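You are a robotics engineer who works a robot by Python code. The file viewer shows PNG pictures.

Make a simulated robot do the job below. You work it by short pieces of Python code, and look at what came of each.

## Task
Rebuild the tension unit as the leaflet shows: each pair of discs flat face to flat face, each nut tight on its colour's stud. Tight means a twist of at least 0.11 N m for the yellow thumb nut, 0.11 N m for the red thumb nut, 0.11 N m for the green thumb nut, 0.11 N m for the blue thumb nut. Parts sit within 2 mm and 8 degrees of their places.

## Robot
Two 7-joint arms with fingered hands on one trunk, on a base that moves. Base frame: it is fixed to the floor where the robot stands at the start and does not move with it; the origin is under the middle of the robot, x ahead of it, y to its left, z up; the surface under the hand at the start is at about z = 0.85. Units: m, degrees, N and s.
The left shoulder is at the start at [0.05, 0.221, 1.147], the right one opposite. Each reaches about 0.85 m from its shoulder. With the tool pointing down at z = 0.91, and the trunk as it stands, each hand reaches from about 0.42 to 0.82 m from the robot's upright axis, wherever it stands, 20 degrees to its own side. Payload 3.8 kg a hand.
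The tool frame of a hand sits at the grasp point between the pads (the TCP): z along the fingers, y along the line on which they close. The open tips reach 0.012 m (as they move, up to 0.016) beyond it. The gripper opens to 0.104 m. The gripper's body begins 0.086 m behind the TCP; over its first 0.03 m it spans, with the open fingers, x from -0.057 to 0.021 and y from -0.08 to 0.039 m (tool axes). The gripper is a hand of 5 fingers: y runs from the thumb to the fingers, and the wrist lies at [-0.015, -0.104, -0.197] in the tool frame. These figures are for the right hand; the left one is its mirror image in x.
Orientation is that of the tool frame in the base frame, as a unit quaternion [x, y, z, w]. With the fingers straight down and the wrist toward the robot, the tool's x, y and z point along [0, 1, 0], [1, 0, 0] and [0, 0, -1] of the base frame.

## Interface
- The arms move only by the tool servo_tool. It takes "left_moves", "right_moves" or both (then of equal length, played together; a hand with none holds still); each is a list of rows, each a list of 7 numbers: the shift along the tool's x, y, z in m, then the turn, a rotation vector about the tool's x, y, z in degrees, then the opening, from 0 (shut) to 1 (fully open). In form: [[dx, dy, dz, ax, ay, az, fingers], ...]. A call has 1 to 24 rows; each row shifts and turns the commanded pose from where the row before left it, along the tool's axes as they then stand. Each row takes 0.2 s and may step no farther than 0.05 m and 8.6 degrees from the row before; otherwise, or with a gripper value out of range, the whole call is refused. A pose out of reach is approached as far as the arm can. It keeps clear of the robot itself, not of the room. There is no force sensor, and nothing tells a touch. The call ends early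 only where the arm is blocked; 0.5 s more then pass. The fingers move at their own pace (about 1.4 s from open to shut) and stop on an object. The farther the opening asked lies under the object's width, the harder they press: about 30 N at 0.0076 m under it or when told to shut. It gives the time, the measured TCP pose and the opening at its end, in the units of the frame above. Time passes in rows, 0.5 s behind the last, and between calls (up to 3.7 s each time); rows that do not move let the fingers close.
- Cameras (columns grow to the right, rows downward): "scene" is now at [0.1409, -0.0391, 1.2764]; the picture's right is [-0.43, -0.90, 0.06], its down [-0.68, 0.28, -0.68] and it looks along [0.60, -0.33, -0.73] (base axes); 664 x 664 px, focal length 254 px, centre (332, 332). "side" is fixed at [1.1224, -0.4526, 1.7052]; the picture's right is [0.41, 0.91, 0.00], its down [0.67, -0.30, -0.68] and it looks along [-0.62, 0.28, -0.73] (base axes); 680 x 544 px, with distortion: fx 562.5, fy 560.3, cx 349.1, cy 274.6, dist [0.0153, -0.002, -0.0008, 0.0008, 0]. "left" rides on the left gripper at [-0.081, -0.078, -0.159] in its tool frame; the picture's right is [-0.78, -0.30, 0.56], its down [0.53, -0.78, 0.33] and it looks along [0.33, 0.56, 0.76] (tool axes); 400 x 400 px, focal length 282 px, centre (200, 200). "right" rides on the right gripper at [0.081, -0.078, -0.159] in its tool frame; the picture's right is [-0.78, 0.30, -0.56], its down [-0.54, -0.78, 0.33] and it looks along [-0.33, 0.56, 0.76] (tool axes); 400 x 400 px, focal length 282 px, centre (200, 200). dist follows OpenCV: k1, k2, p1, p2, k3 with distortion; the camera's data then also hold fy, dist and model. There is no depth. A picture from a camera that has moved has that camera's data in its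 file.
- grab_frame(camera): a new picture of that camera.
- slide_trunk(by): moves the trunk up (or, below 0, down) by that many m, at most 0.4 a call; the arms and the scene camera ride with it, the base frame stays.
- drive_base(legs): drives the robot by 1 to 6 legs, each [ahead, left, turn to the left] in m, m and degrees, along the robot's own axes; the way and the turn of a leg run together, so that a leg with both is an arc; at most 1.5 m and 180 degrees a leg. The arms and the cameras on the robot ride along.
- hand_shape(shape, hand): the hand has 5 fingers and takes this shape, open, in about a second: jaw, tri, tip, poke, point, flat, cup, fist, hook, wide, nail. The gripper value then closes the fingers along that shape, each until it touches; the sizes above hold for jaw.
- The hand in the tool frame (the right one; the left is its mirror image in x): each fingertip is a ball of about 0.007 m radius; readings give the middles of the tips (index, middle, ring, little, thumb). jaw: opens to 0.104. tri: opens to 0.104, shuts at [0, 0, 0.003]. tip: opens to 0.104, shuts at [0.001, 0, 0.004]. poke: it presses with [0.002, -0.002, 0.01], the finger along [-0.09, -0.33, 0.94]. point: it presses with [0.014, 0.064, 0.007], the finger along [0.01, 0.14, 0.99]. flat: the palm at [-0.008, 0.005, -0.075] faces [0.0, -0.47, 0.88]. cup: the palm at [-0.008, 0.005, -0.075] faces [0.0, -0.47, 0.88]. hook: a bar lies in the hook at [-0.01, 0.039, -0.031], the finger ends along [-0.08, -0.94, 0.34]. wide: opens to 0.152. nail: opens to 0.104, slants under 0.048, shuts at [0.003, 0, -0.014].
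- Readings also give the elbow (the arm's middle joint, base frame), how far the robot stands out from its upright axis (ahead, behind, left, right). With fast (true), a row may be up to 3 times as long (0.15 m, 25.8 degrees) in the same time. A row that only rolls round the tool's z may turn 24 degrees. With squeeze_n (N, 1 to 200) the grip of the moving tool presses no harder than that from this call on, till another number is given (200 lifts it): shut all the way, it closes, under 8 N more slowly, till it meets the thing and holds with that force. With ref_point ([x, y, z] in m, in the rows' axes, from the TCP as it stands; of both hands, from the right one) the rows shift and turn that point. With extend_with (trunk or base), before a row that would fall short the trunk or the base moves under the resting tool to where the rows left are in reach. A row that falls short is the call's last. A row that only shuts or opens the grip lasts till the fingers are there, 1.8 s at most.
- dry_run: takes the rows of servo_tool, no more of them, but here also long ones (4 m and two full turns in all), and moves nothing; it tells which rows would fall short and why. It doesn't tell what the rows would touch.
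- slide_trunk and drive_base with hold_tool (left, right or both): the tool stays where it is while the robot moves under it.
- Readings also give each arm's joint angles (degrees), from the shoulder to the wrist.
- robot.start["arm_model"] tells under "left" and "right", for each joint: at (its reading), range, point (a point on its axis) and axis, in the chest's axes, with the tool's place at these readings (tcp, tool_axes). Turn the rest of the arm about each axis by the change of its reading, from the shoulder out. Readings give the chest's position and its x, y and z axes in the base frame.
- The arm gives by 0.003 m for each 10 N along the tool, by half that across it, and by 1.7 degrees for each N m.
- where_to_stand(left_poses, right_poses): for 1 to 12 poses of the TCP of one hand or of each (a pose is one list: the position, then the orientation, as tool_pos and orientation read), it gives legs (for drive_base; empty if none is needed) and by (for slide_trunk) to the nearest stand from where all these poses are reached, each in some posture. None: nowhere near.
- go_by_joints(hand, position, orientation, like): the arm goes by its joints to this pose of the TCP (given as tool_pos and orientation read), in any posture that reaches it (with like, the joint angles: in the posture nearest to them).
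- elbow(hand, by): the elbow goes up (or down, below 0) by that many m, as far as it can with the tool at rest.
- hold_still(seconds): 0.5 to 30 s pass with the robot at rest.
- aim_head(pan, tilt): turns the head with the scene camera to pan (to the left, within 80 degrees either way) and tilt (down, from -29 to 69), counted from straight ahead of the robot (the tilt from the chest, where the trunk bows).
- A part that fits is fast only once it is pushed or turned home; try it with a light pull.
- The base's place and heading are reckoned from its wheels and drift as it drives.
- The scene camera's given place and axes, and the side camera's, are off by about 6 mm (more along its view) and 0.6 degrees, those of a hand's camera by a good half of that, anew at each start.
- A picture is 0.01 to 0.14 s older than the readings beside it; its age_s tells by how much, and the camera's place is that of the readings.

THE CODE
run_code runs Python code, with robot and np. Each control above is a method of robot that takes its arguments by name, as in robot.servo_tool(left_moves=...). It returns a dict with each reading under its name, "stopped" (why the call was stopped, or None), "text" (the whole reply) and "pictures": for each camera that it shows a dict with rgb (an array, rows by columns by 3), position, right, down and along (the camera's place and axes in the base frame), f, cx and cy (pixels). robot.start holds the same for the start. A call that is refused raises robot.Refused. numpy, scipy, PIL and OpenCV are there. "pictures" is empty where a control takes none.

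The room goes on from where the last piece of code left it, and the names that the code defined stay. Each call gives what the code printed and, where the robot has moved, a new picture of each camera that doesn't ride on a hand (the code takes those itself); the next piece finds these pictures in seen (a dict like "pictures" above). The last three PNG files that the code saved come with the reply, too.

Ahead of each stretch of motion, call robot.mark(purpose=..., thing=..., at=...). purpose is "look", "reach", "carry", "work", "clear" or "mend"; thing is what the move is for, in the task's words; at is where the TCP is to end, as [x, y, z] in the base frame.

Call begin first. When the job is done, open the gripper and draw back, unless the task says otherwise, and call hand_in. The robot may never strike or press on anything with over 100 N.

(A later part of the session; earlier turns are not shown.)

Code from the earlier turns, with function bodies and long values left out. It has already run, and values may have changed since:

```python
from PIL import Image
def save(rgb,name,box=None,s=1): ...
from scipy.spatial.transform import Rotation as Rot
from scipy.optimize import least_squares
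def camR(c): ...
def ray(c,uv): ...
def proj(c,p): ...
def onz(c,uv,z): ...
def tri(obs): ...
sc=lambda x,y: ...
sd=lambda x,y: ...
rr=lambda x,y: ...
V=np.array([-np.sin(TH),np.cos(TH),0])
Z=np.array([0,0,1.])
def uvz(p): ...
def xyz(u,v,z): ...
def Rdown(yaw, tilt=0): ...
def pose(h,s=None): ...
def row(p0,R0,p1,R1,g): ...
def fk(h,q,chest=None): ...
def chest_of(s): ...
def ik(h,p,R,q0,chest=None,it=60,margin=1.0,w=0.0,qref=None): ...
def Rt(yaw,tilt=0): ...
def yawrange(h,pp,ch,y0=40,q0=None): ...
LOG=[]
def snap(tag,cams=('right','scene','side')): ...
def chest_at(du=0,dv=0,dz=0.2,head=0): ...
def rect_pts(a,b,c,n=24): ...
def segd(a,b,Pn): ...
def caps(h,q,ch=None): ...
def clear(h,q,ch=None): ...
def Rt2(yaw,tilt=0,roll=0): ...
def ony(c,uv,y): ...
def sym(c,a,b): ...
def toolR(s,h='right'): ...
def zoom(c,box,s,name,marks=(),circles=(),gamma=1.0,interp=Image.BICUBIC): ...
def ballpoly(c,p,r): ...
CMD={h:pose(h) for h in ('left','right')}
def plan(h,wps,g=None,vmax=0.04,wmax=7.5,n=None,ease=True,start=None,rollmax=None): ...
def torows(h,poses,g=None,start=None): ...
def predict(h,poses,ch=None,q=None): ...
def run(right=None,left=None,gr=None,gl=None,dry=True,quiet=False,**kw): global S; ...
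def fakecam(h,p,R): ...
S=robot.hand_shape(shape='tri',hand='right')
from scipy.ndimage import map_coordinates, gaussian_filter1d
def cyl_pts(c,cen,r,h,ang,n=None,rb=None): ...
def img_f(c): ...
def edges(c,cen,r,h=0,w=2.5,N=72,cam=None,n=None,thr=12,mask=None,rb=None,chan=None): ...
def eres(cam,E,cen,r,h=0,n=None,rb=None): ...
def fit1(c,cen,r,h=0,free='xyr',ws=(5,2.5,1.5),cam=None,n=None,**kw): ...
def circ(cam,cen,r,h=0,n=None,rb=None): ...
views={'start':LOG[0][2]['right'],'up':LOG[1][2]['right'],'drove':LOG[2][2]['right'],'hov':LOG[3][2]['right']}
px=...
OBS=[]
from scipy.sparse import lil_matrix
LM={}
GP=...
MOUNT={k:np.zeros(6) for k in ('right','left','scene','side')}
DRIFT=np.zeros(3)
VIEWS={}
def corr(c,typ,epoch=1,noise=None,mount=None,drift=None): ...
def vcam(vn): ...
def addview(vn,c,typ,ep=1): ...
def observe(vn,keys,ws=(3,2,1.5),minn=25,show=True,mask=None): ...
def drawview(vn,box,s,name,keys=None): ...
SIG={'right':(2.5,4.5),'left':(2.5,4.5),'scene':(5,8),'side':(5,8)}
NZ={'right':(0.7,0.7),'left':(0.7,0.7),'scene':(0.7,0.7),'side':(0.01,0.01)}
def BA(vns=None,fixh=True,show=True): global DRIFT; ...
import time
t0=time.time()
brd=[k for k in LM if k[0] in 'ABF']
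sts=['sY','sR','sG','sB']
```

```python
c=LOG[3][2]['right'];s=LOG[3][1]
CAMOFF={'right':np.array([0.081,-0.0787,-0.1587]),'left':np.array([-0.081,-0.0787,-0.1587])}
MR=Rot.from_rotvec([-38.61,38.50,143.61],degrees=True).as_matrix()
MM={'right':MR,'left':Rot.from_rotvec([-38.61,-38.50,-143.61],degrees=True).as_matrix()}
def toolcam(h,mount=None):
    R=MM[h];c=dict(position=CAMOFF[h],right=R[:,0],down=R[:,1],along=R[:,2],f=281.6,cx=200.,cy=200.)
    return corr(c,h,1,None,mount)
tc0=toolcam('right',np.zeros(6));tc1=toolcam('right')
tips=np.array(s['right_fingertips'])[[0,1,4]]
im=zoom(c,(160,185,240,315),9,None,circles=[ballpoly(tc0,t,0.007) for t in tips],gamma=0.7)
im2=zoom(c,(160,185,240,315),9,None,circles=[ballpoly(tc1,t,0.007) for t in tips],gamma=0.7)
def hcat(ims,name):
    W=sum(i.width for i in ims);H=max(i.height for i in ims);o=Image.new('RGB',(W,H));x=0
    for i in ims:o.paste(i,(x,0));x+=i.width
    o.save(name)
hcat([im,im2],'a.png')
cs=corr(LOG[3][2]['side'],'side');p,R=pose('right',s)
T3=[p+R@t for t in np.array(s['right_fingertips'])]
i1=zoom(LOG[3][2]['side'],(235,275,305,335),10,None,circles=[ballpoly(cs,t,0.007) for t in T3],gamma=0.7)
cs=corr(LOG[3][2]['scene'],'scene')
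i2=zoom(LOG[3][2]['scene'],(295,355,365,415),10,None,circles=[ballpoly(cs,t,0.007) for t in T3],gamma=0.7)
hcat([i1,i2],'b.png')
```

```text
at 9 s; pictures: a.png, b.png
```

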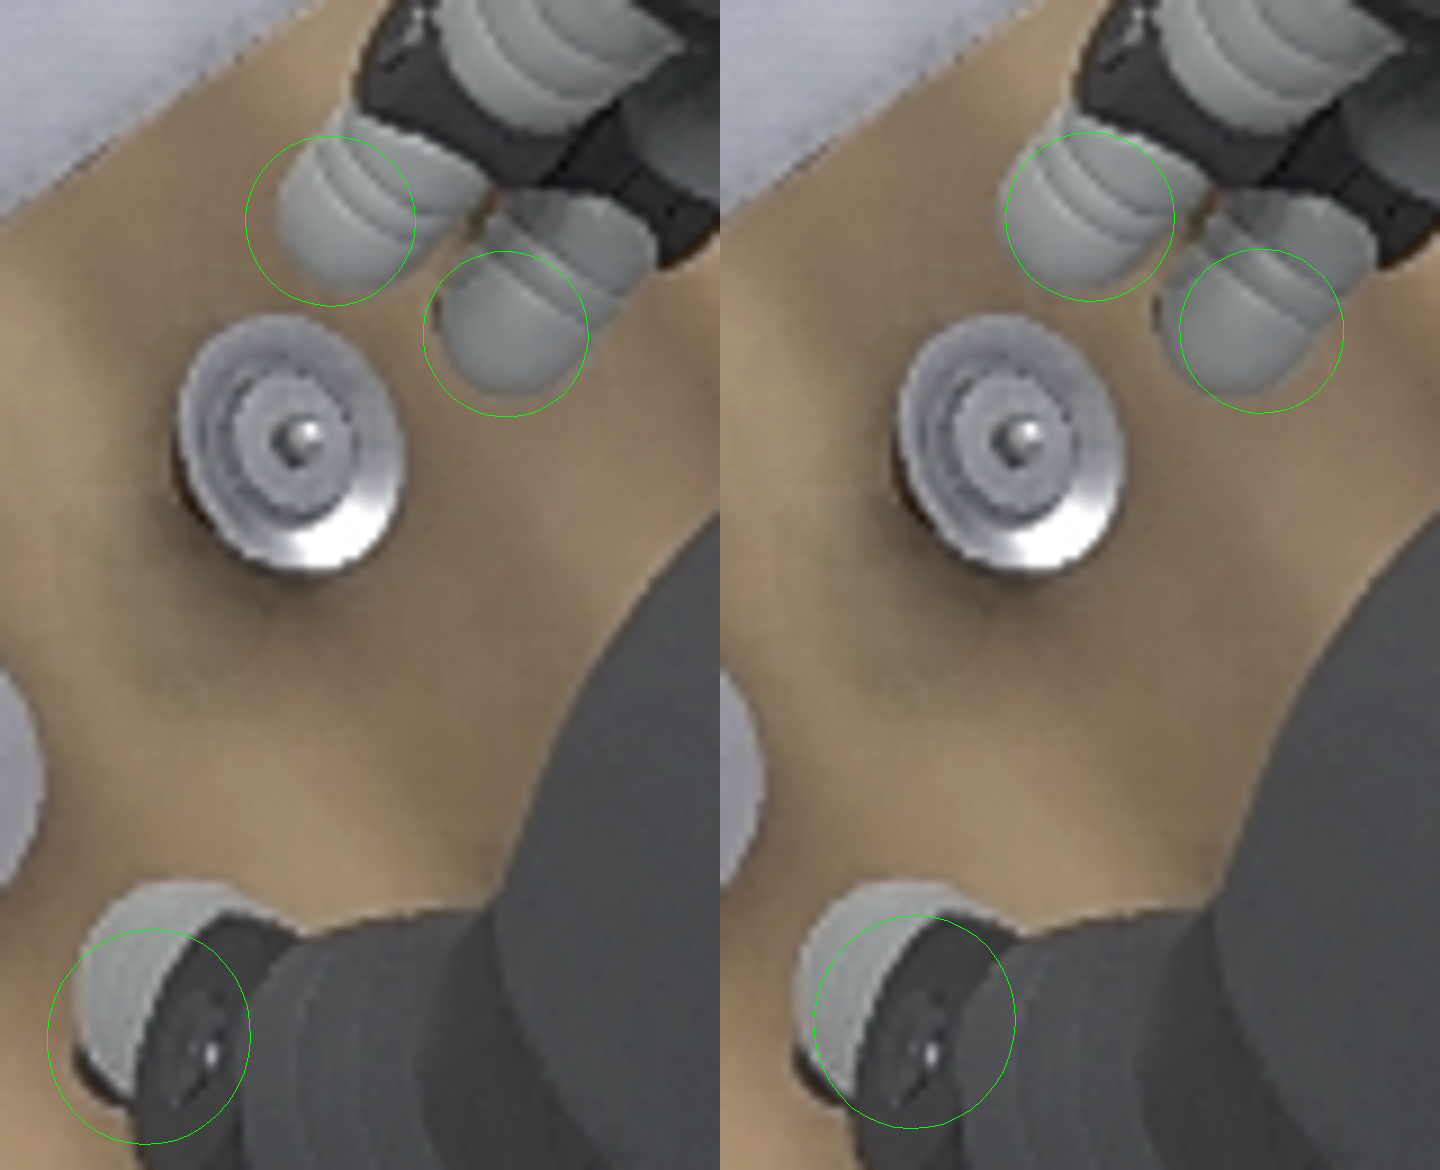

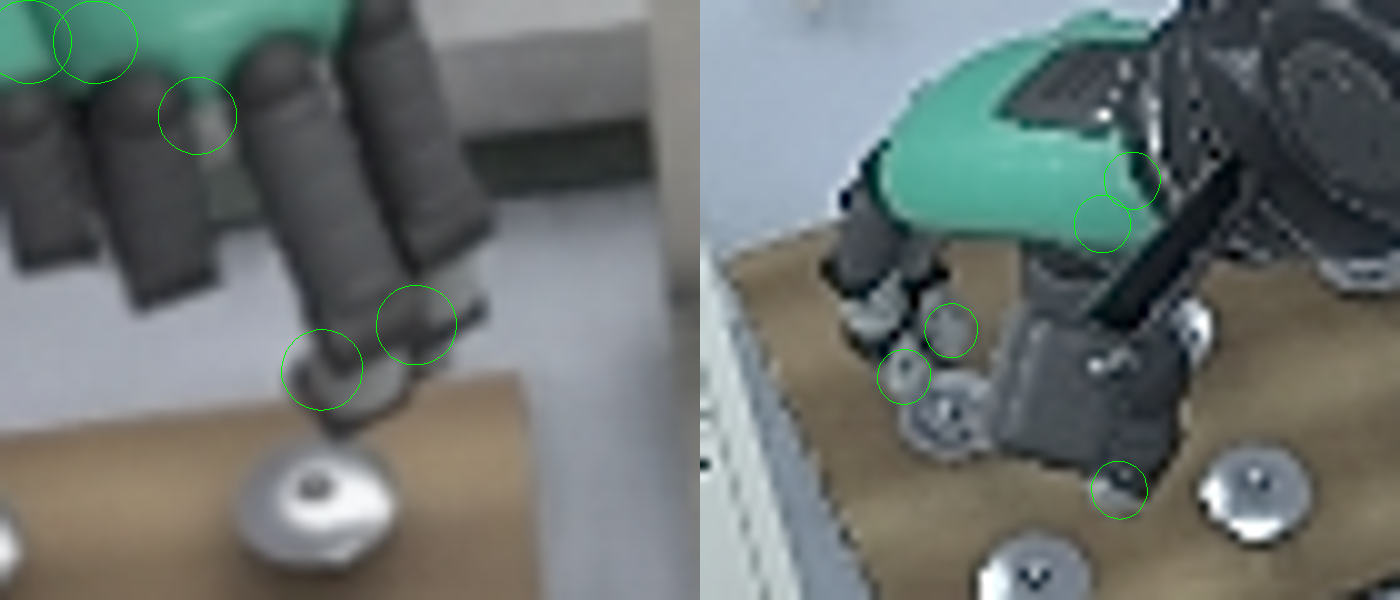

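```python
import inspect
GP['F'].update(r=0.011,h=0.005,chan=(0.5,-1,0.5));GP['F3'].update(r=0.011,h=0.005,chan=(0.5,-1,0.5))
def observe(vn,keys,ws=(3,2,1.5),minn=25,show=True,mask=None):
    v=VIEWS[vn];cam=vcam(vn)
    for k in keys:
        g=GP[LM[k]['g']];uv=proj(cam,LM[k]['c'])
        if (LM[k]['c']-cam['position'])@cam['along']<0.05: continue
        if not(0<uv[0]<v['c']['rgb'].shape[1] and 0<uv[1]<v['c']['rgb'].shape[0]): continue
        f=fit1(v['c'],LM[k]['c'],g['r'],g['h'],free='xy',ws=ws,cam=cam,mask=mask,chan=g.get('chan'),thr=(8 if 'chan' in g else 12))
        if f and f['n']>=minn:
            v['obs'][k]=f['E']
            if show: print(k,np.round(1000*uvz(f['c']-LM[k]['c']),1)[:2],f['n'],round(f['rms'],2),end=' | ')
    if show: print()
for vn,v in VIEWS.items():
    ks=[k for k in v['obs'] if k[0]=='F'];observe(vn,ks,ws=(2,1.5,1.2),show=False)
observe('r_hov',['A3','B4'],ws=(2,1.5))
TIPC={'right':[(np.array([0,0.031,0.004]),np.array([1.0,-0.5]),1.0)],'left':[]}
def BA(vns=None,show=True,nshow=4):
    global DRIFT
    vns=vns or list(VIEWS);keys=sorted({k for vn in vns for k in VIEWS[vn]['obs']});gs=sorted({LM[k]['g'] for k in keys})
    idx={};x0=[]
    def add(n,v): idx[n]=slice(len(x0),len(x0)+len(v));x0.extend(v)
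    for t in MOUNT: add(('m',t),MOUNT[t])
    add('d',DRIFT)
    for vn in vns: add(('n',vn),VIEWS[vn]['noise'])
    for k in keys: add(('l',k),LM[k]['c'][:2]*1e3)
    for g in gs: add(('g',g),[GP[g]['z']*1e3,GP[g]['r']*1e3])
    x0=np.array(x0,float);blocks=[]
    def fun(x,rec=False):
        out=[]
        for vn in vns:
            v=VIEWS[vn];cam=corr(v['c'],v['typ'],v['ep'],x[idx[('n',vn)]],x[idx[('m',v['typ'])]],x[idx['d']])
            wv=1.0 if v['typ'] in('right','left') else 0.6
            for k,E in v['obs'].items():
                g=LM[k]['g'];z,r=x[idx[('g',g)]]*1e-3;cen=np.r_[x[idx[('l',k)]]*1e-3,z]
                if E.ndim==1: e=(proj(cam,cen)-E)/0.5
                else:
                    e=eres(cam,E,cen,r,GP[g]['h'])
                    m=e.mean();e=(e-m*0.7)/(0.2*np.sqrt(len(e)/12))
                out.append(e*wv)
                if rec: blocks.append((len(e),[('n',vn),('m',v['typ']),'d',('l',k),('g',g)]))
            s=NZ[v['typ']];out.append(x[idx[('n',vn)]]/np.repeat(s,3))
            if rec: blocks.append((6,[('n',vn)]))
        for t in MOUNT:
            out.append(x[idx[('m',t)]]/np.repeat(SIG[t],3))
            if rec: blocks.append((6,[('m',t)]))
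            for p,d,s in TIPC.get(t,[]):
                out.append((proj(toolcam(t,x[idx[('m',t)]]),p)-proj(toolcam(t,np.zeros(6)),p)-d)/s)
                if rec: blocks.append((2,[('m',t)]))
        out.append(x[idx['d']]/np.array([4,4,8.]))
        if rec: blocks.append((3,['d']))
        for g in gs:
            out.append((x[idx[('g',g)]]-x0[idx[('g',g)]])/np.array([30,3.]))
            if rec: blocks.append((2,[('g',g)]))
        return np.concatenate(out)
    r0=fun(x0,True);Sp=lil_matrix((len(r0),len(x0)),dtype=int);i=0
    for n,ks in blocks:
        for k in ks: Sp[i:i+n,idx[k]]=1
        i+=n
    from scipy.optimize._numdiff import approx_derivative,group_columns
    gc=group_columns(Sp);x=x0.copy()
    for it in range(6):
        r=fun(x);J=approx_derivative(fun,x,method='2-point',abs_step=1e-3,f0=r,sparsity=(Sp,gc))
        H=(J.T@J).toarray();d=-np.linalg.solve(H+1e-9*np.eye(len(x)),J.T@r);x+=d
        if np.abs(d).max()<0.02: break
    sd_=np.sqrt(np.diag(np.linalg.inv(H)))
    for t in MOUNT: MOUNT[t]=x[idx[('m',t)]]
    DRIFT=x[idx['d']]
    for vn in vns: VIEWS[vn]['noise']=x[idx[('n',vn)]]
    for g in gs: GP[g]['z'],GP[g]['r']=x[idx[('g',g)]]*1e-3
    for k in LM:
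        if k in keys: LM[k]['c']=np.r_[x[idx[('l',k)]]*1e-3,GP[LM[k]['g']]['z']]
    if show:
        print('rms',np.sqrt((fun(x)**2).mean()).round(2),'drift',DRIFT.round(1))
        for t in MOUNT: print(t,MOUNT[t].round(1),'+-',sd_[idx[('m',t)]].round(1))
        for g in gs: print(g,x[idx[('g',g)]].round(2),'+-',sd_[idx[('g',g)]].round(2),end='; ')
        print()
        for vn in vns[-nshow:]: print(vn,VIEWS[vn]['noise'].round(1))
BA(nshow=8)
for k in LM: print(k,uvz(LM[k]['c']),end='; ')
```

```text
A3 [ 0.5 -0.4] 44 0.3 | B4 [ 0.8 -0.8] 26 0.22 | 
rms 0.34 drift [ 0.5 -1.2 -1.1]
right [-1.   1.7 -0.8  6.3  0.3 -2.1] +- [0.8 0.8 1.9 2.4 1.7 2.2]
left [0. 0. 0. 0. 0. 0.] +- [2.5 2.5 2.5 4.5 4.5 4.5]
scene [  2.2  -0.9  -1.7 -10.3  -0.7   4. ] +- [1.6 1.7 1.9 2.2 2.3 2.1]
side [-6.4  3.2 -1.6  0.1  2.5  4.7] +- [2.8 3.6 2.6 3.4 2.6 2.4]
A [868.18  14.86] +- [2.1  0.08]; B [871.69  15.07] +- [2.09 0.08]; F [873.77  10.56] +- [2.09 0.1 ]; F3 [863.93  10.62] +- [2.12 0.15]; S [889.1   17.68] +- [2.23 0.2 ]; 
r_start [-0.1  0.6  0.4  0.5  0.   0.7]
r_up [ 0.1 -0.2 -0.5  0.4  0.2 -0.9]
r_drove [-0.2  0.2  0.5  0.2 -0.2 -0.8]
r_hov [ 0.1 -0.4 -0.5 -1.1 -0.4  1.1]
s_start [-0.6 -0.4  0.  -0.8 -0.2  0.9]
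s_up [ 0.7 -0.1 -0.4  0.7  0.2 -0.7]
s_drove [ 0.   0.4  0.5  0.3 -0.  -0.1]
side [ 0. -0. -0. -0.  0. -0.]
A1 [ 0.5359 -0.1983  0.8682]; B1 [ 0.5955 -0.1984  0.8717]; F1 [ 0.6554 -0.1989  0.8738]; A2 [ 0.5353 -0.2682  0.8682]; B2 [ 0.5949 -0.2682  0.8717]; F2 [ 0.655  -0.2687  0.8738]; A3 [ 0.5348 -0.3379  0.8682]; B3 [ 0.5944 -0.3381  0.8717]; F3 [ 0.6386 -0.3532  0.8639]; A4 [ 0.5344 -0.4078  0.8682]; B4 [ 0.5938 -0.4079  0.8717]; F4 [ 0.654  -0.4085  0.8738]; sY [0.4065 0.0232 0.8891]; sR [ 0.4063 -0.041   0.8891]; sG [ 0.4059 -0.1054  0.8891]; sB [ 0.4057 -0.1697  0.8891];
at 9 s; pictures: none, as the robot has not moved
```

```python
def toolfrom(vn):
    v=VIEWS[vn];cam=vcam(vn);tc=toolcam(v['typ'])
    R=camR(cam)@camR(tc).T;u,_,vt=np.linalg.svd(R);R=u@vt
    return cam['position']-R@tc['position'],R
BIAS={'right':np.zeros(3),'left':np.zeros(3)}
p,R=toolfrom('r_hov');BIAS['right']=p-CMD['right'][0];print(uvz(BIAS['right'])*1e3,Rot.from_matrix(R@CMD['right'][1].T).as_rotvec(degrees=True))
def go(h,wps,g=None,**kw):
    pk={k:kw.pop(k) for k in ('vmax','wmax','n','ease','rollmax') if k in kw}
    ps=plan(h,[(p-BIAS[h],R) for p,R in wps],**pk)
    q,e,cl=predict(h,ps)
    if cl[0]<kw.pop('minclear',0.008): print('CLEARANCE',cl);raise RuntimeError('clearance')
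    return run(**{h:ps,'g'+h[0]:g},**kw)
def localize(vn,sig=(0.8,1.0)):
    v=VIEWS[vn]
    def f(x):
        cam=corr(v['c'],v['typ'],v['ep'],x);out=[x/np.repeat(sig,3)]
        for k,E in v['obs'].items():
            g=GP[LM[k]['g']];e=eres(cam,E,LM[k]['c'],g['r'],g['h']);out.append((e-0.7*e.mean())/(0.2*np.sqrt(len(e)/12)))
        return np.concatenate(out)
    v['noise']=least_squares(f,np.zeros(6),diff_step=None,x_scale=1.0).x
NV=[0]
def look(tag,keys,h='right',minn=30,upd=True,show=True):
    c=robot.grab_frame(camera=h)['pictures'][h];NV[0]+=1;vn=f'{h[0]}{NV[0]}_{tag}'
    addview(vn,c,h);VIEWS[vn]['S']=S;VIEWS[vn]['cmd']=CMD[h]
    observe(vn,keys,minn=minn,show=show);localize(vn)
    p,R=toolfrom(vn)
    if show: print(vn,'noise',VIEWS[vn]['noise'].round(1),'tool',uvz(p),'bias',(uvz(p-CMD[h][0])*1e3).round(1),'rot',Rot.from_matrix(R@CMD[h][1].T).as_rotvec(degrees=True).round(2))
    if upd: BIAS[h]=p-CMD[h][0]
    return vn
def intool(vn,pt): p,R=toolfrom(vn);return R.T@(pt-p)
R25=Rt(25)
tgt=LM['A1']['c']+np.array([0,0,0.0053])
robot.mark(purpose='reach',thing='first lower disc',at=list(np.round(tgt,3)))
go('right',[(tgt,R25)],g=0.41,vmax=0.022)
vn=look('atA1',['A1','B1','A2','A3'])
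print(intool(vn,LM['A1']['c']),S['right_fingertips'])
drawview(vn,(100,150,330,380),5,'a.png')
```

```text
[-0.2046  0.7369 -0.3552] [-0.2232 -0.0262  0.0413]
right t 10.7 uvz [ 0.5348 -0.1976  0.8731] err mm [-1.3  1.5 -0.7] deg [ 0.   -0.   -0.04] w 0.0413 q [-1.5, 24.6, -13.1, 99.7, 29.9, -55.3, -10.7]
A1 [-0.9  3.4] 64 0.29 | A2 [-0.8  3.3] 43 0.19 | 
r1_atA1 noise [-0.1 -3.3 -0.  -0.3  0.1 -0.9] tool [ 0.5359 -0.1987  0.873 ] bias [-0.2  0.4 -0.9] rot [-0.05  0.06 -0.04]
[0.0003 0.0001 0.0048] [[0.0082, 0.0287, 0.0045], [-0.0095, 0.0276, 0.0038], [-0.025, -0.0069, -0.0547], [-0.036, -0.0082, -0.0621], [-0.0003, -0.029, 0.003]]
at 11 s; pictures: scene, side, a.png
```

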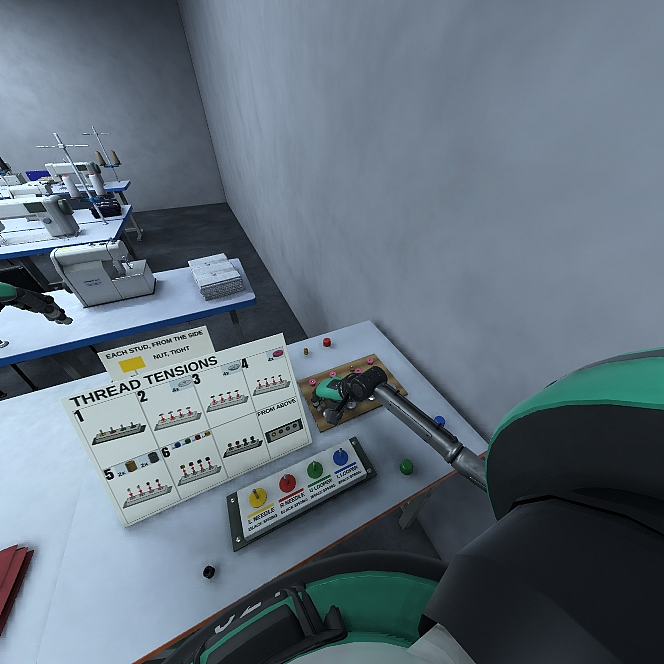

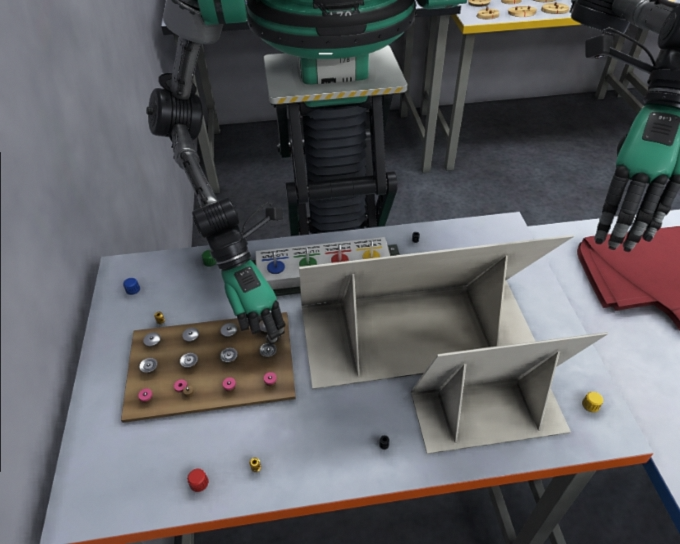

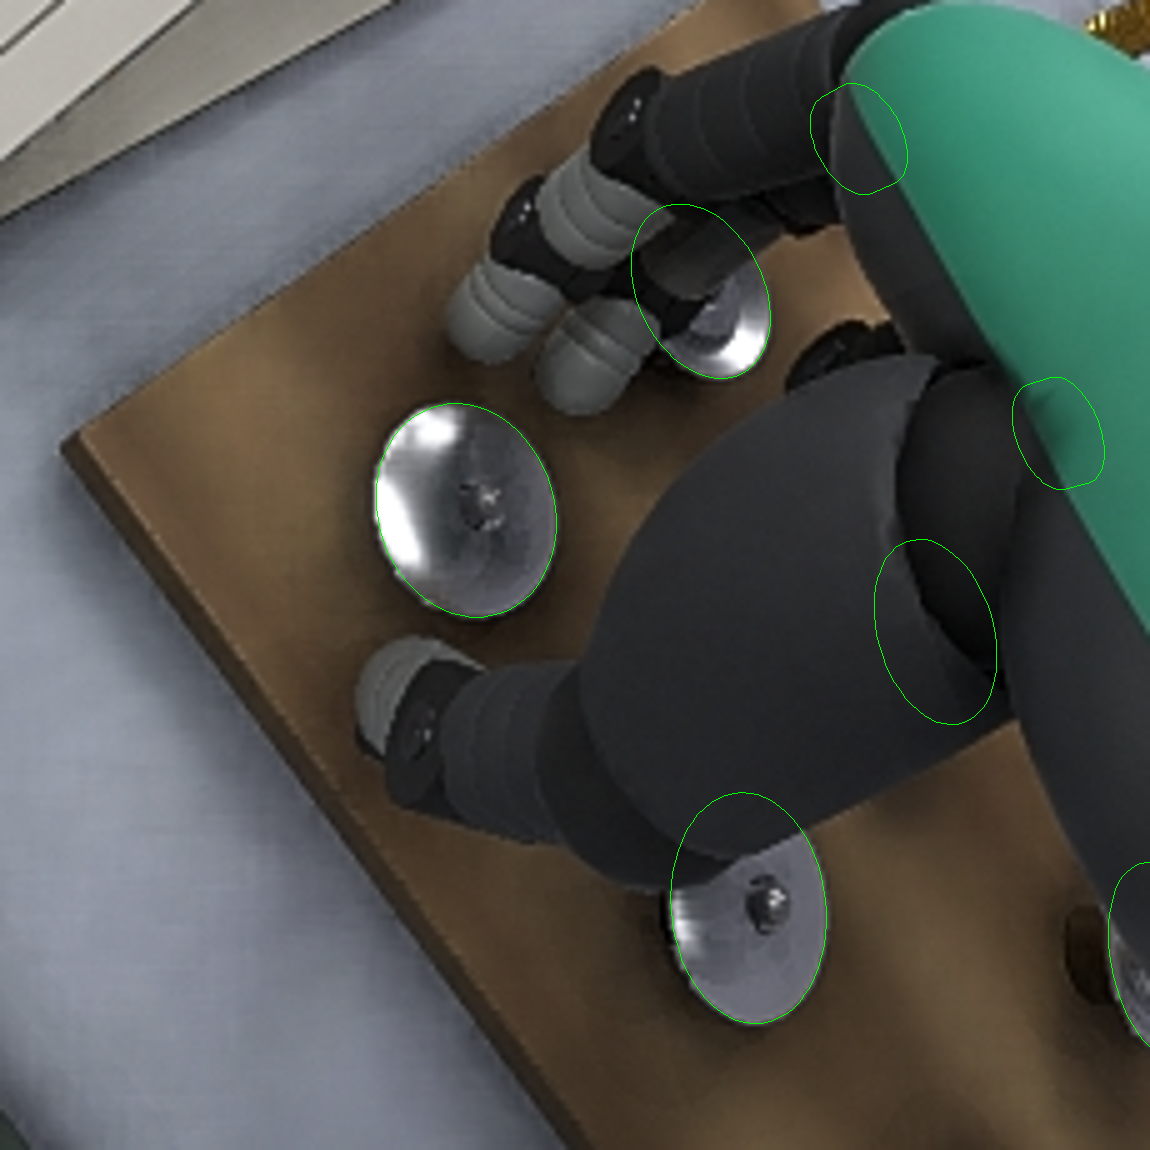

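```python
def cmdcam(h,c):
    p,R=CMD[h];p=p+BIAS[h];Rc=R@MM[h];o=dict(c);o['raw']={k:c[k] for k in('position','right','down','along')}
    o.update(position=p+R@CAMOFF[h],right=Rc[:,0],down=Rc[:,1],along=Rc[:,2]);return o
NZ['right']=(0.8,1.2);NZ['left']=(0.8,1.2)
def look(tag,keys,h='right',minn=30,upd=True,show=True,sig=(0.6,1.2),**kw):
    c=cmdcam(h,robot.grab_frame(camera=h)['pictures'][h]);NV[0]+=1;vn=f'{h[0]}{NV[0]}_{tag}'
    addview(vn,c,h);VIEWS[vn]['S']=S;VIEWS[vn]['cmd']=CMD[h]
    observe(vn,keys,minn=minn,show=show,**kw);localize(vn,sig)
    p,R=toolfrom(vn)
    if show: print(vn,'noise',VIEWS[vn]['noise'].round(1),'tool',uvz(p),'bias',(uvz(p-CMD[h][0])*1e3).round(1),'rot',Rot.from_matrix(R@CMD[h][1].T).as_rotvec(degrees=True).round(2))
    if upd: BIAS[h]=p-CMD[h][0]
    return vn
# re-base the last view on the commanded pose
v=VIEWS[vn];v['c']=cmdcam('right',v['c']);localize(vn,(0.6,1.2));print(v['noise'])
def grip(h,g,**kw): return run(**{h:[CMD[h]],'g'+h[0]:g},dry=False,**kw)
grip('right',0.0,squeeze_n=6)
print(S['right_fingertips'])
vn=look('heldA1',['A2'],upd=False)
drawview(vn,(140,190,260,320),8,'a.png',['A1'])
```

```text
[ 0.0573 -0.0412  0.033   0.1592  0.2185 -0.245 ]
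right t 12.0 uvz [ 0.5346 -0.1981  0.8732] err mm [-1.5  1.  -0.6] deg [-0.16 -0.01 -0.04] w 0.0229 q [-1.5, 24.6, -13.1, 99.8, 29.8, -55.4, -10.6]
[[0.0088, 0.0189, 0.0043], [-0.0088, 0.0165, 0.0035], [-0.0254, -0.007, -0.0558], [-0.036, -0.0082, -0.0621], [0.0004, -0.0197, 0.0025]]
A2 [-0.2  0.6] 47 0.21 | 
r2_heldA1 noise [-0.  -0.4  0.3 -0.2  0.  -0.1] tool [ 0.5359 -0.1991  0.8732] bias [-0.1 -0.  -0.6] rot [-0.01  0.   -0.01]
at 12 s; pictures: scene, side, a.png
```

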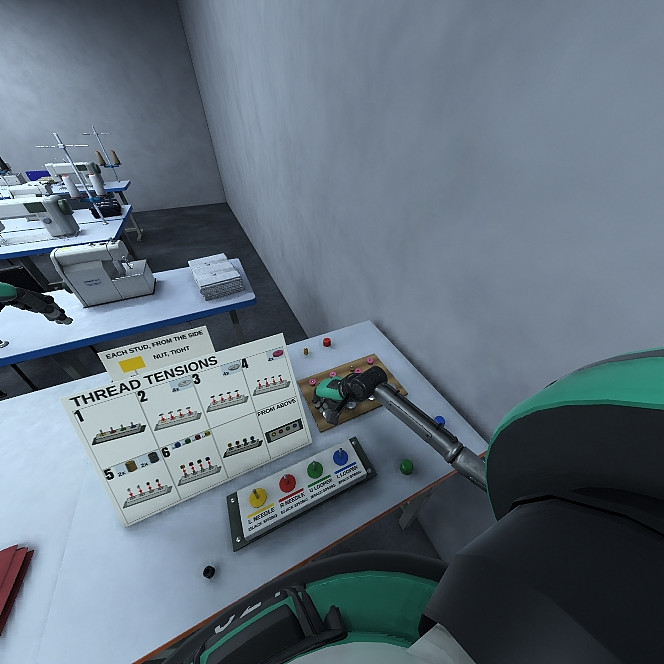

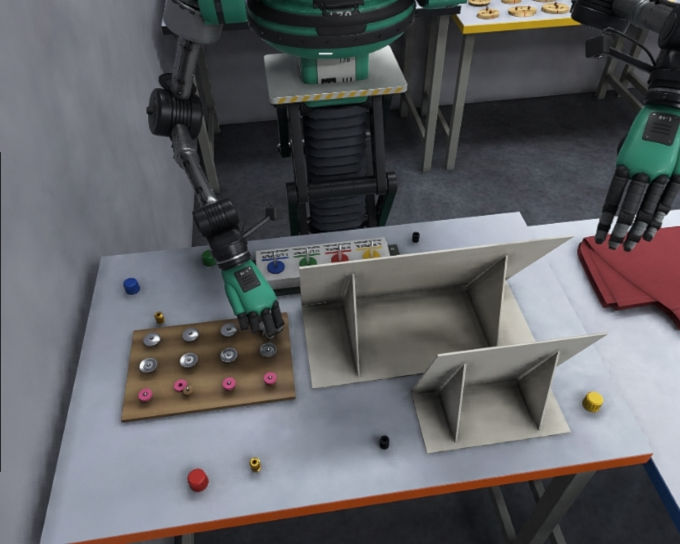

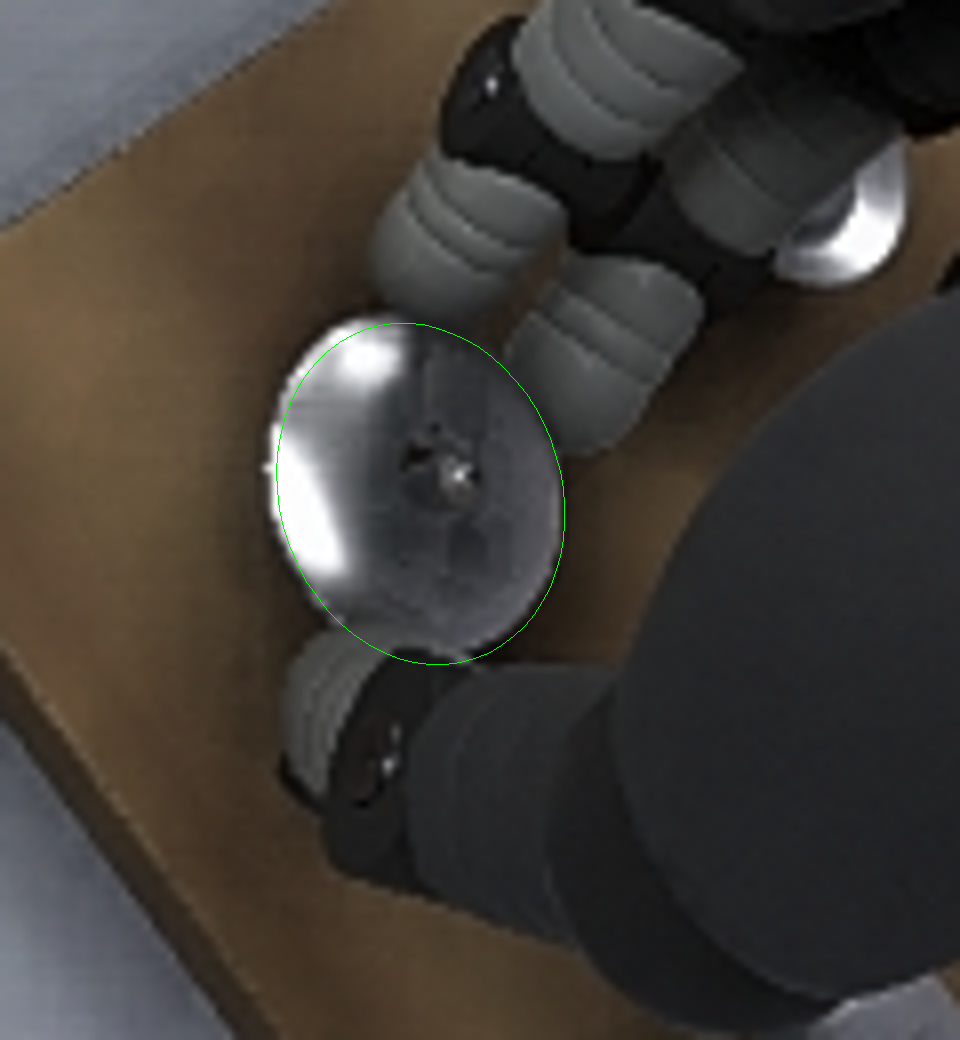

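```python
def up(p,dz): return p+np.array([0,0,dz])
sY=LM['sY']['c']
robot.mark(purpose='carry',thing='first lower disc onto the yellow stud',at=[round(sY[0],3),round(sY[1],3),0.902])
p0=CMD['right'][0]+BIAS['right']
ps=plan('right',[(up(p0,0.014)-BIAS['right'],R25)],n=2,ease=False)
wps=[(up(p0,0.04),R25),(xyz(0.485,-0.185,0.95),R25),(xyz(0.43,-0.09,0.968),R25),(np.r_[sY[:2],0.955],R25)]
ps+=plan('right',[(p-BIAS['right'],R) for p,R in wps],start=ps[-1],vmax=0.035)
print(len(ps),predict('right',ps))
run(ps)
vn=look('overY',['sY','sR','sG','sB'],upd=False,sig=(2,2))
drawview(vn,(0,0,400,400),3,'a.png',sts)
drawview(vn,(130,200,250,320),9,'b.png',sts)
```

```text
13 (array([-10.,   8., -40., 123., -10., -75.,  15.]), np.float64(0.0001), (np.float64(0.032), 'fing'))
right t 15.1 uvz [0.4052 0.0244 0.9551] err mm [-1.5  1.6 -0.8] deg [-0.16 -0.01 -0.04] w 0.0215 q [-6.3, 12.1, -43.3, 123.5, -8.7, -75.8, 20.7]
sY [1.5 2.6] 59 0.18 | sR [0.2 3.3] 41 0.25 | 
r3_overY noise [-2.4 -2.   0.8 -4.1  2.6  9.8] tool [0.4049 0.0209 0.9558] bias [-1.8 -1.8 -0.1] rot [-0.23  0.15  0.56]
at 15 s; pictures: scene, side, a.png, b.png
```

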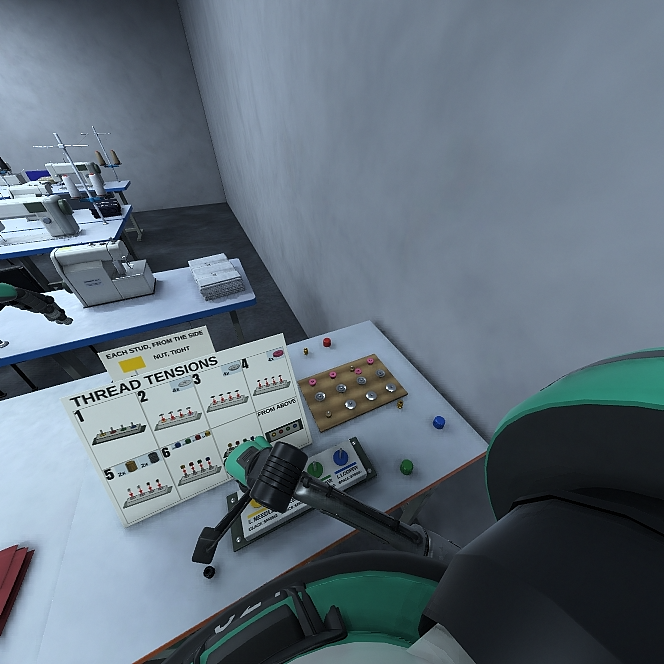

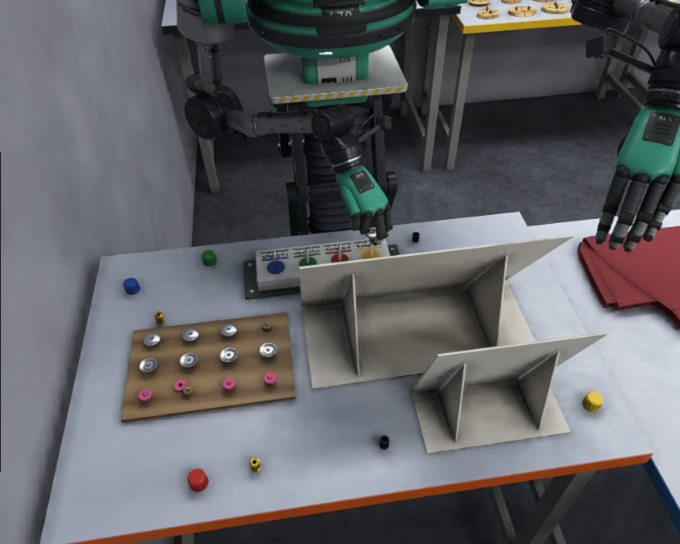

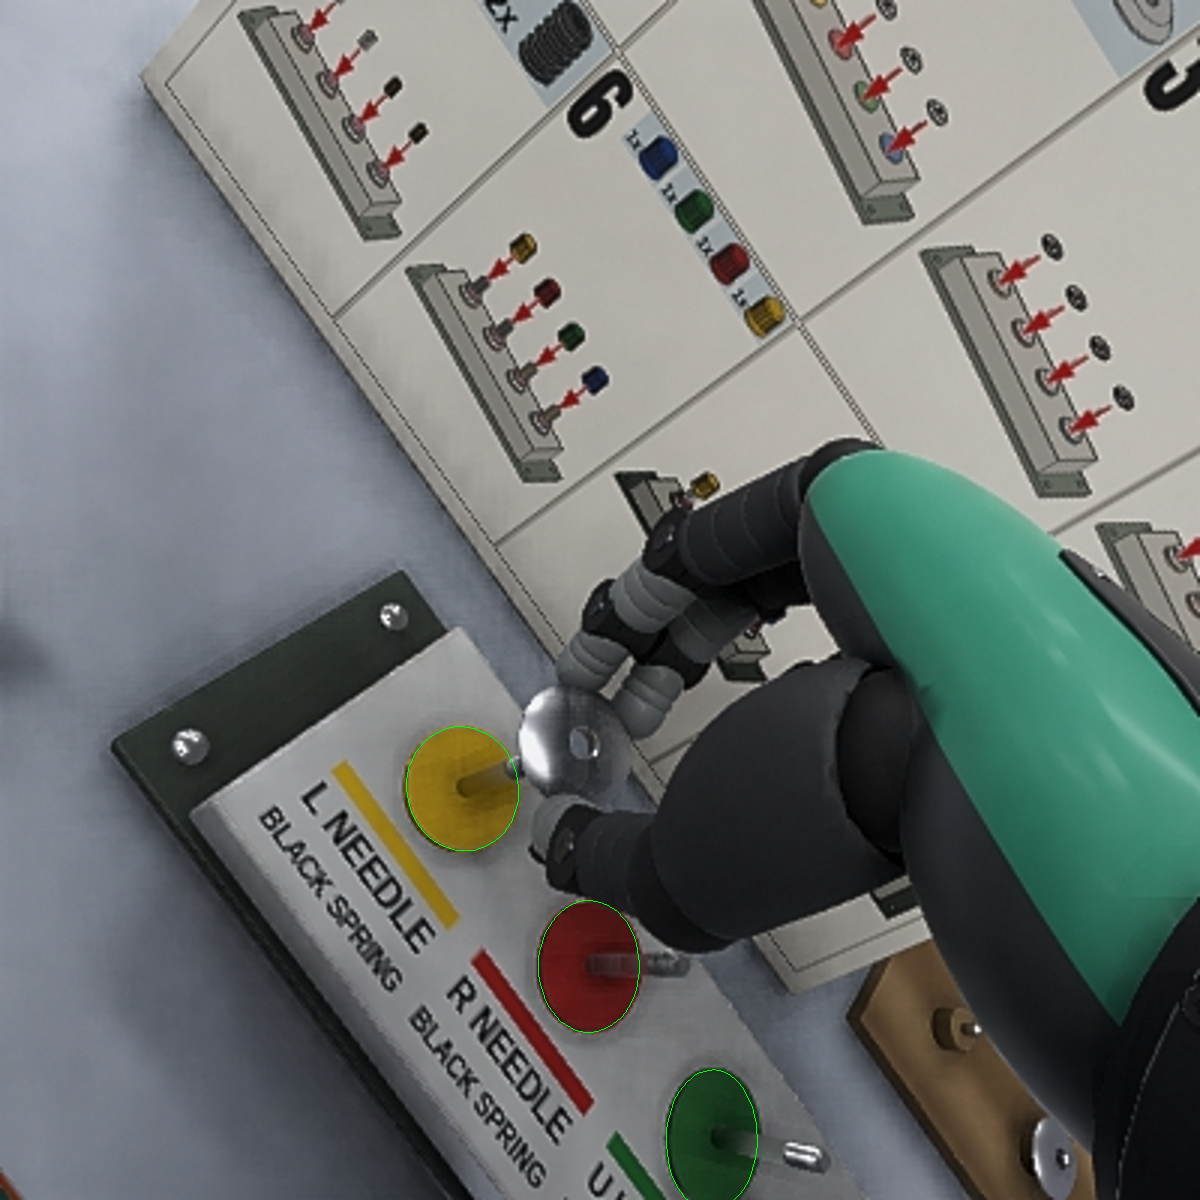

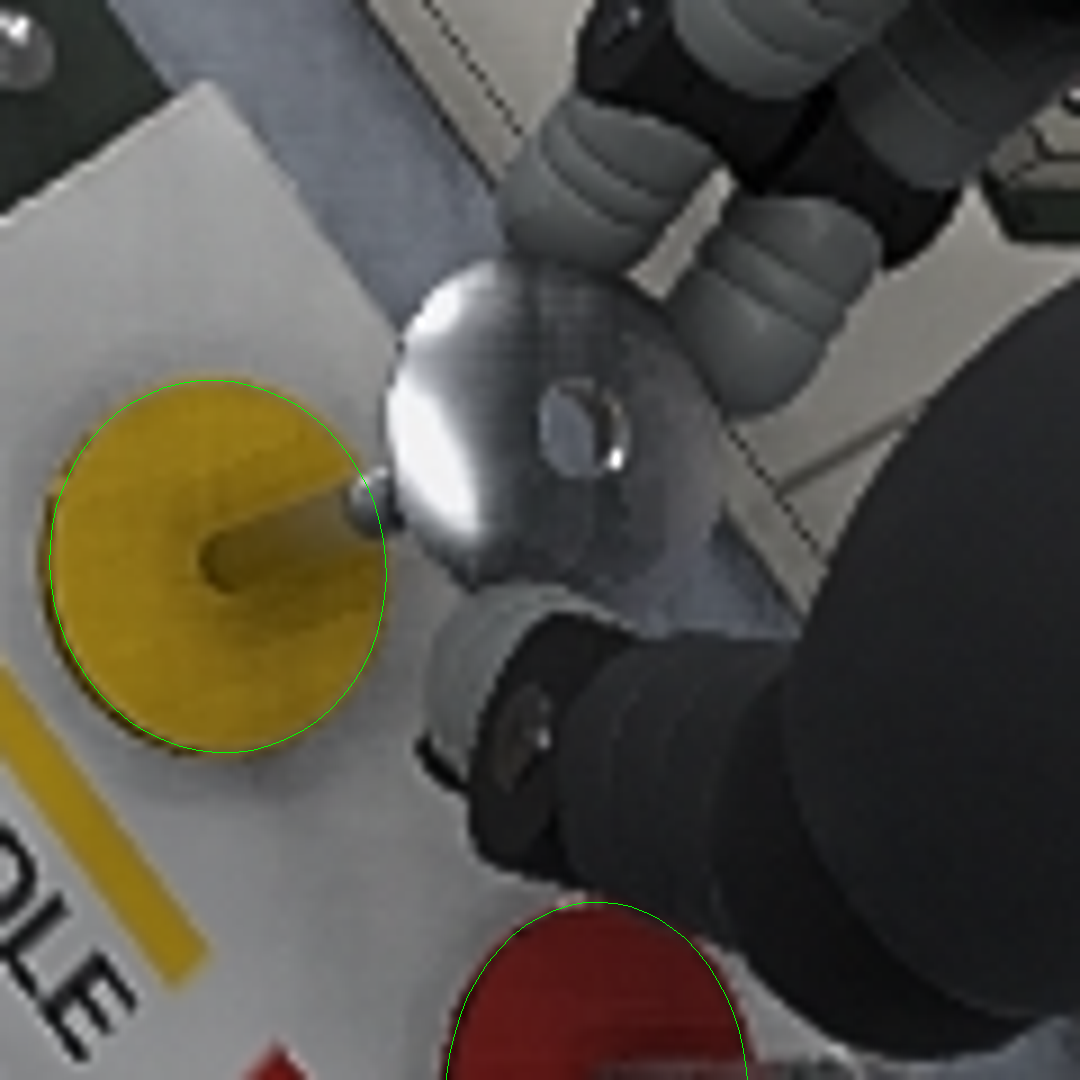

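```python
GP['S'].update(h=0.0015,r=0.0178)
GP['S']['chan']=None;del GP['S']['chan']
VIEWS[vn]['obs']={};observe(vn,['sY','sR','sG','A2'],ws=(3,2,1.5))
for v_ in ['s_start','s_up','s_drove']: observe(v_,sts,ws=(1.5,1.2),show=False)
del VIEWS['r2_heldA1']
BA()
for k in sts+['A1','A2']: print(k,uvz(LM[k]['c']),end='; ')
def held(vn,cen,r,h=0,free='xy',ws=(5,2.5,1.5),**kw):
    """circle held in the hand, fitted in tool axes (z down)"""
    v=VIEWS[vn];tc=toolcam(v['typ']);F=np.diag([1.,-1,-1])   # flip so that up is +z
    cam=dict(tc);cam.update(position=F@tc['position'],right=F@tc['right'],down=F@tc['down'],along=F@tc['along'])
    f=fit1(v['c'],F@np.array(cen),r,h,free=free,ws=ws,cam=cam,**kw)
    f['poly']=circ(cam,f['c'],f['r'],h,kw.get('n'),kw.get('rb'));f['c']=F@f['c'];f['cam']=cam;return f
f=held(vn,[0,0,0.0048],0.0149);print('\nrim',f['c'],f['n'],f['rms'])
f2=held(vn,f['c'],0.0149,free='xyz',ws=(1.5,1.5));print('rim z free',f2['c'],f2['n'],f2['rms'])
f3=held(vn,f['c']+[0,0,-0.0038],0.0036,free='xyr',ws=(2,1.5),thr=6);print('hole',f3['c'],f3['r'],f3['n'],f3['rms'])
print('stud in tool',intool(vn,LM['sY']['c']))
cam=vcam(vn)
def studlines(k,cam,top=0.042): 
    return [circ(cam,LM[k]['c']+[0,0,z],0.0025) for z in (0,top-0.0025)]
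zoom(VIEWS[vn]['c'],(130,210,290,400),6,'a.png',circles=[f['poly'],f3['poly']]+[circ(cam,LM[k]['c'],GP['S']['r'],GP['S']['h']) for k in sts]+sum([studlines(k,cam) for k in sts],[]),marks=list(f['E'][:,1:3])[:0],gamma=0.7)
zoom(VIEWS[vn]['c'],(70,0,220,90),9,'b.png',gamma=1)
```

```text
sY [-0.3  0. ] 65 0.3 | sR [ 0.2 -0.5] 59 0.26 | sG [ 1.  -0.3] 50 0.29 | A2 [ 2.8 -0.8] 36 0.2 | 
rms 0.33 drift [ 0.9 -0.9 -1.6]
right [-0.6  1.3  0.   4.6 -1.  -0.5] +- [0.7 0.8 1.9 2.1 1.5 1.7]
left [0. 0. 0. 0. 0. 0.] +- [2.5 2.5 2.5 4.5 4.5 4.5]
scene [  1.6  -2.8  -2.5 -13.2  -0.7   6. ] +- [1.4 1.5 1.9 1.9 1.8 1.7]
side [-4.4  1.9 -1.2 -3.2  1.3  6.8] +- [2.6 3.5 2.3 3.1 2.4 2.1]
A [866.76  14.92] +- [1.84 0.06]; B [870.23  15.11] +- [1.83 0.08]; F [872.32  10.58] +- [1.83 0.1 ]; F3 [862.39  10.64] +- [1.85 0.15]; S [887.53  17.92] +- [1.89 0.1 ]; 
s_drove [ 0.   0.1  0.2 -0.2 -0.1  0.1]
side [ 0. -0. -0. -0. -0. -0.]
r1_atA1 [ 0.2  0.4 -0.4  0.4  0.2 -0.1]
r3_overY [-0.4 -0.7  0.6 -0.7  0.5  0.4]
sY [0.4085 0.0247 0.8875]; sR [ 0.408  -0.04    0.8875]; sG [ 0.4075 -0.1046  0.8875]; sB [ 0.4069 -0.1694  0.8875]; A1 [ 0.5367 -0.198   0.8668]; A2 [ 0.5361 -0.268   0.8668]; 
rim [0.0022 0.0015 0.0048] 31 0.3236195740565973
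rim z free [0.0032 0.0004 0.0022] 32 0.27323529577100647
hole [0.0026 0.0014 0.001 ] 0.004038762371885769 61 0.23350114061484928
stud in tool [0.0013 0.0031 0.0681]
at 15 s; pictures: a.png, b.png
```

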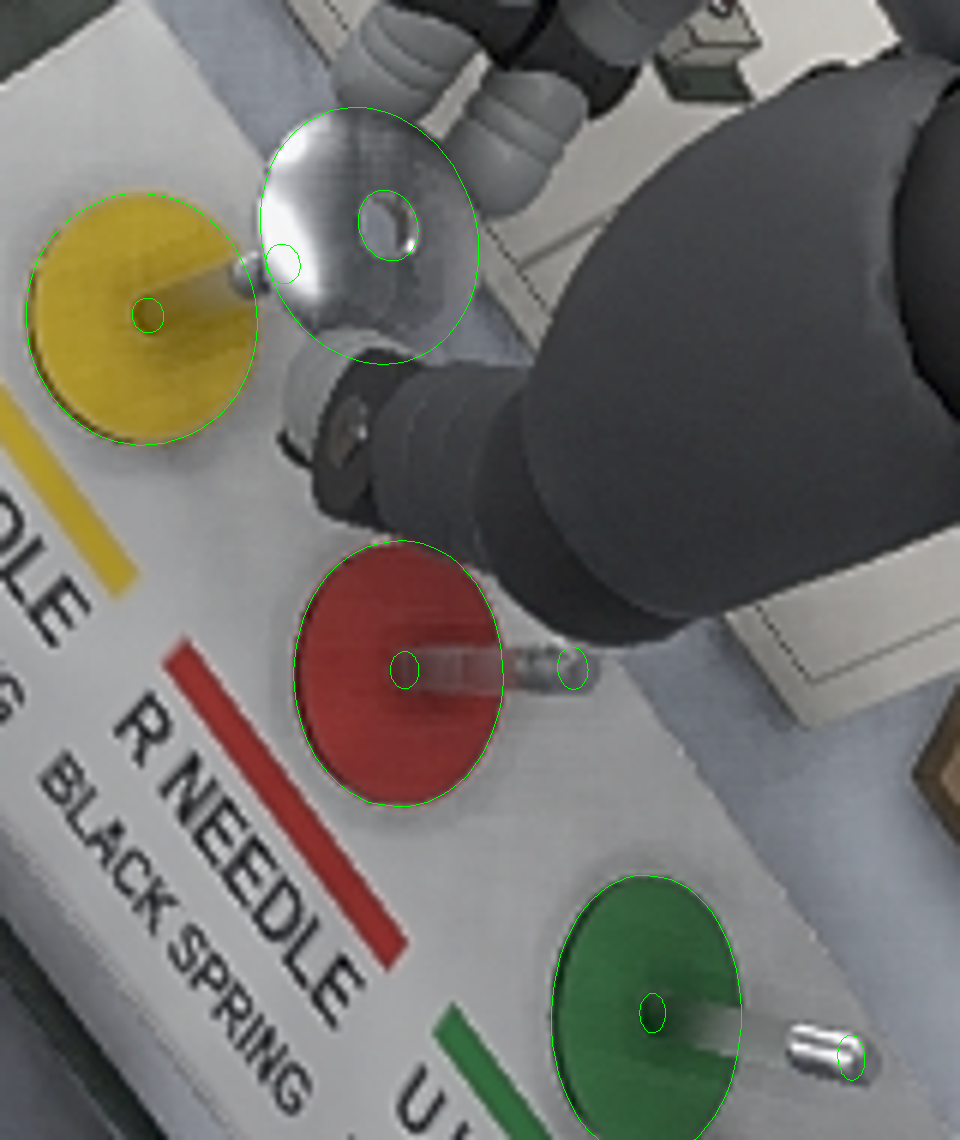

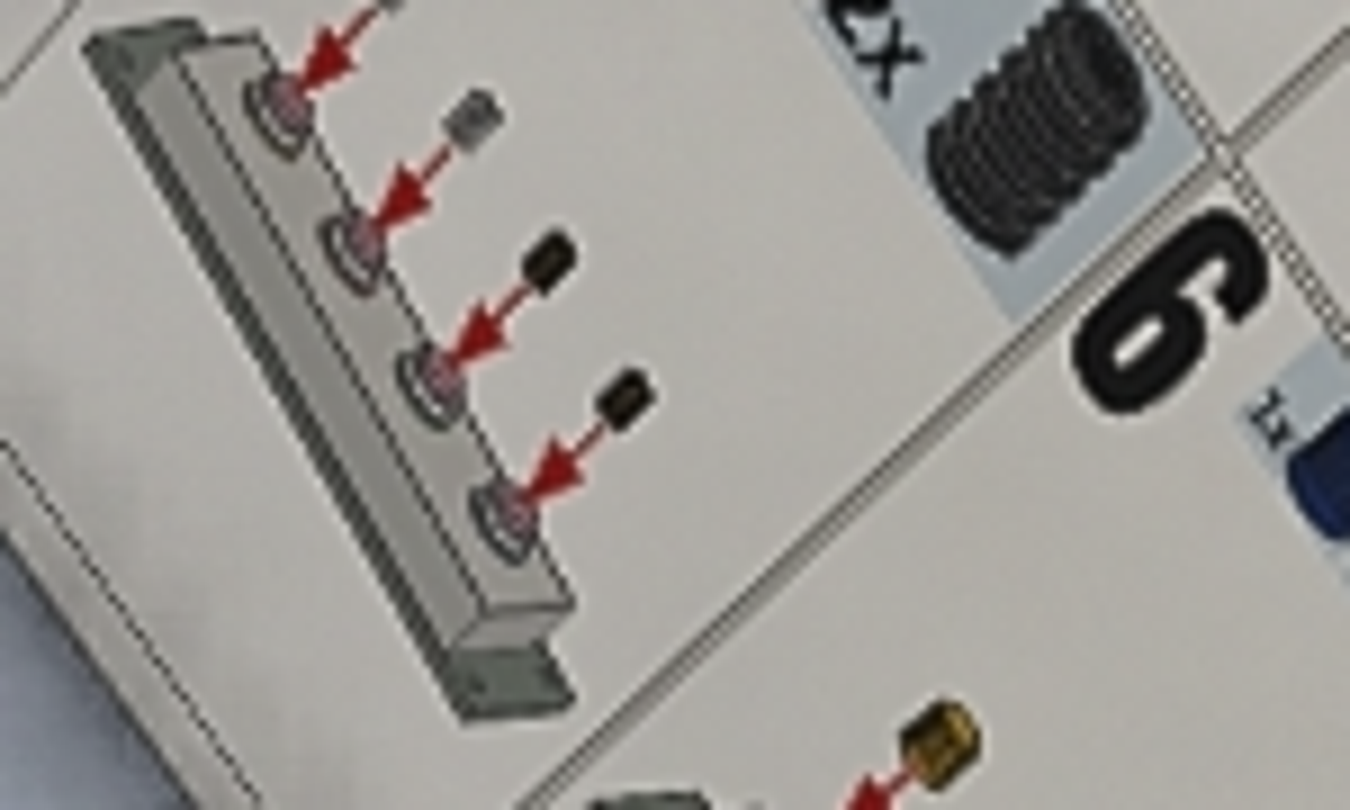

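```python
fa=held('r1_atA1',[0,0,0.0048],0.0149,free='xyz',ws=(2.5,1.5,1.5));print('on peg z free',fa['c'],fa['n'],fa['rms'],'map',intool('r1_atA1',LM['A1']['c']))
fb=held(vn,[0.0025,0.001,0.004],0.0149,free='xyz',ws=(2,1.5,1.2),thr=5,N=144);print('held z free',fb['c'],fb['n'],fb['rms'])
i1=zoom(VIEWS['r1_atA1']['c'],(165,220,225,280),12,None,circles=[fa['poly']],marks=fa['E'][:,1:3],gamma=0.6)
i2=zoom(VIEWS[vn]['c'],(165,220,225,280),12,None,circles=[fb['poly']],marks=fb['E'][:,1:3],gamma=0.6)
hcat([i1,i2],'a.png')
print(S['right_fingertips'])
cs=corr(seen['side'],'side');p,R=toolfrom(vn)
zoom(seen['side'],(345,205,405,265),16,'b.png',circles=[circ(cs,p+R@fb['c'],0.015),circ(cs,LM['sY']['c'],0.018)],gamma=0.7)
```

```text
on peg z free [ 0.0008 -0.0001  0.0038] 64 0.1859173930556316 map [-0.0001  0.0008  0.0058]
held z free [0.0031 0.0005 0.0026] 86 0.2604058260306866
[[0.0088, 0.0189, 0.0043], [-0.0092, 0.0156, 0.0026], [-0.0245, -0.0052, -0.0644], [-0.0372, -0.0061, -0.0683], [-0.0007, -0.0194, 0.0028]]
at 15 s; pictures: a.png, b.png
```

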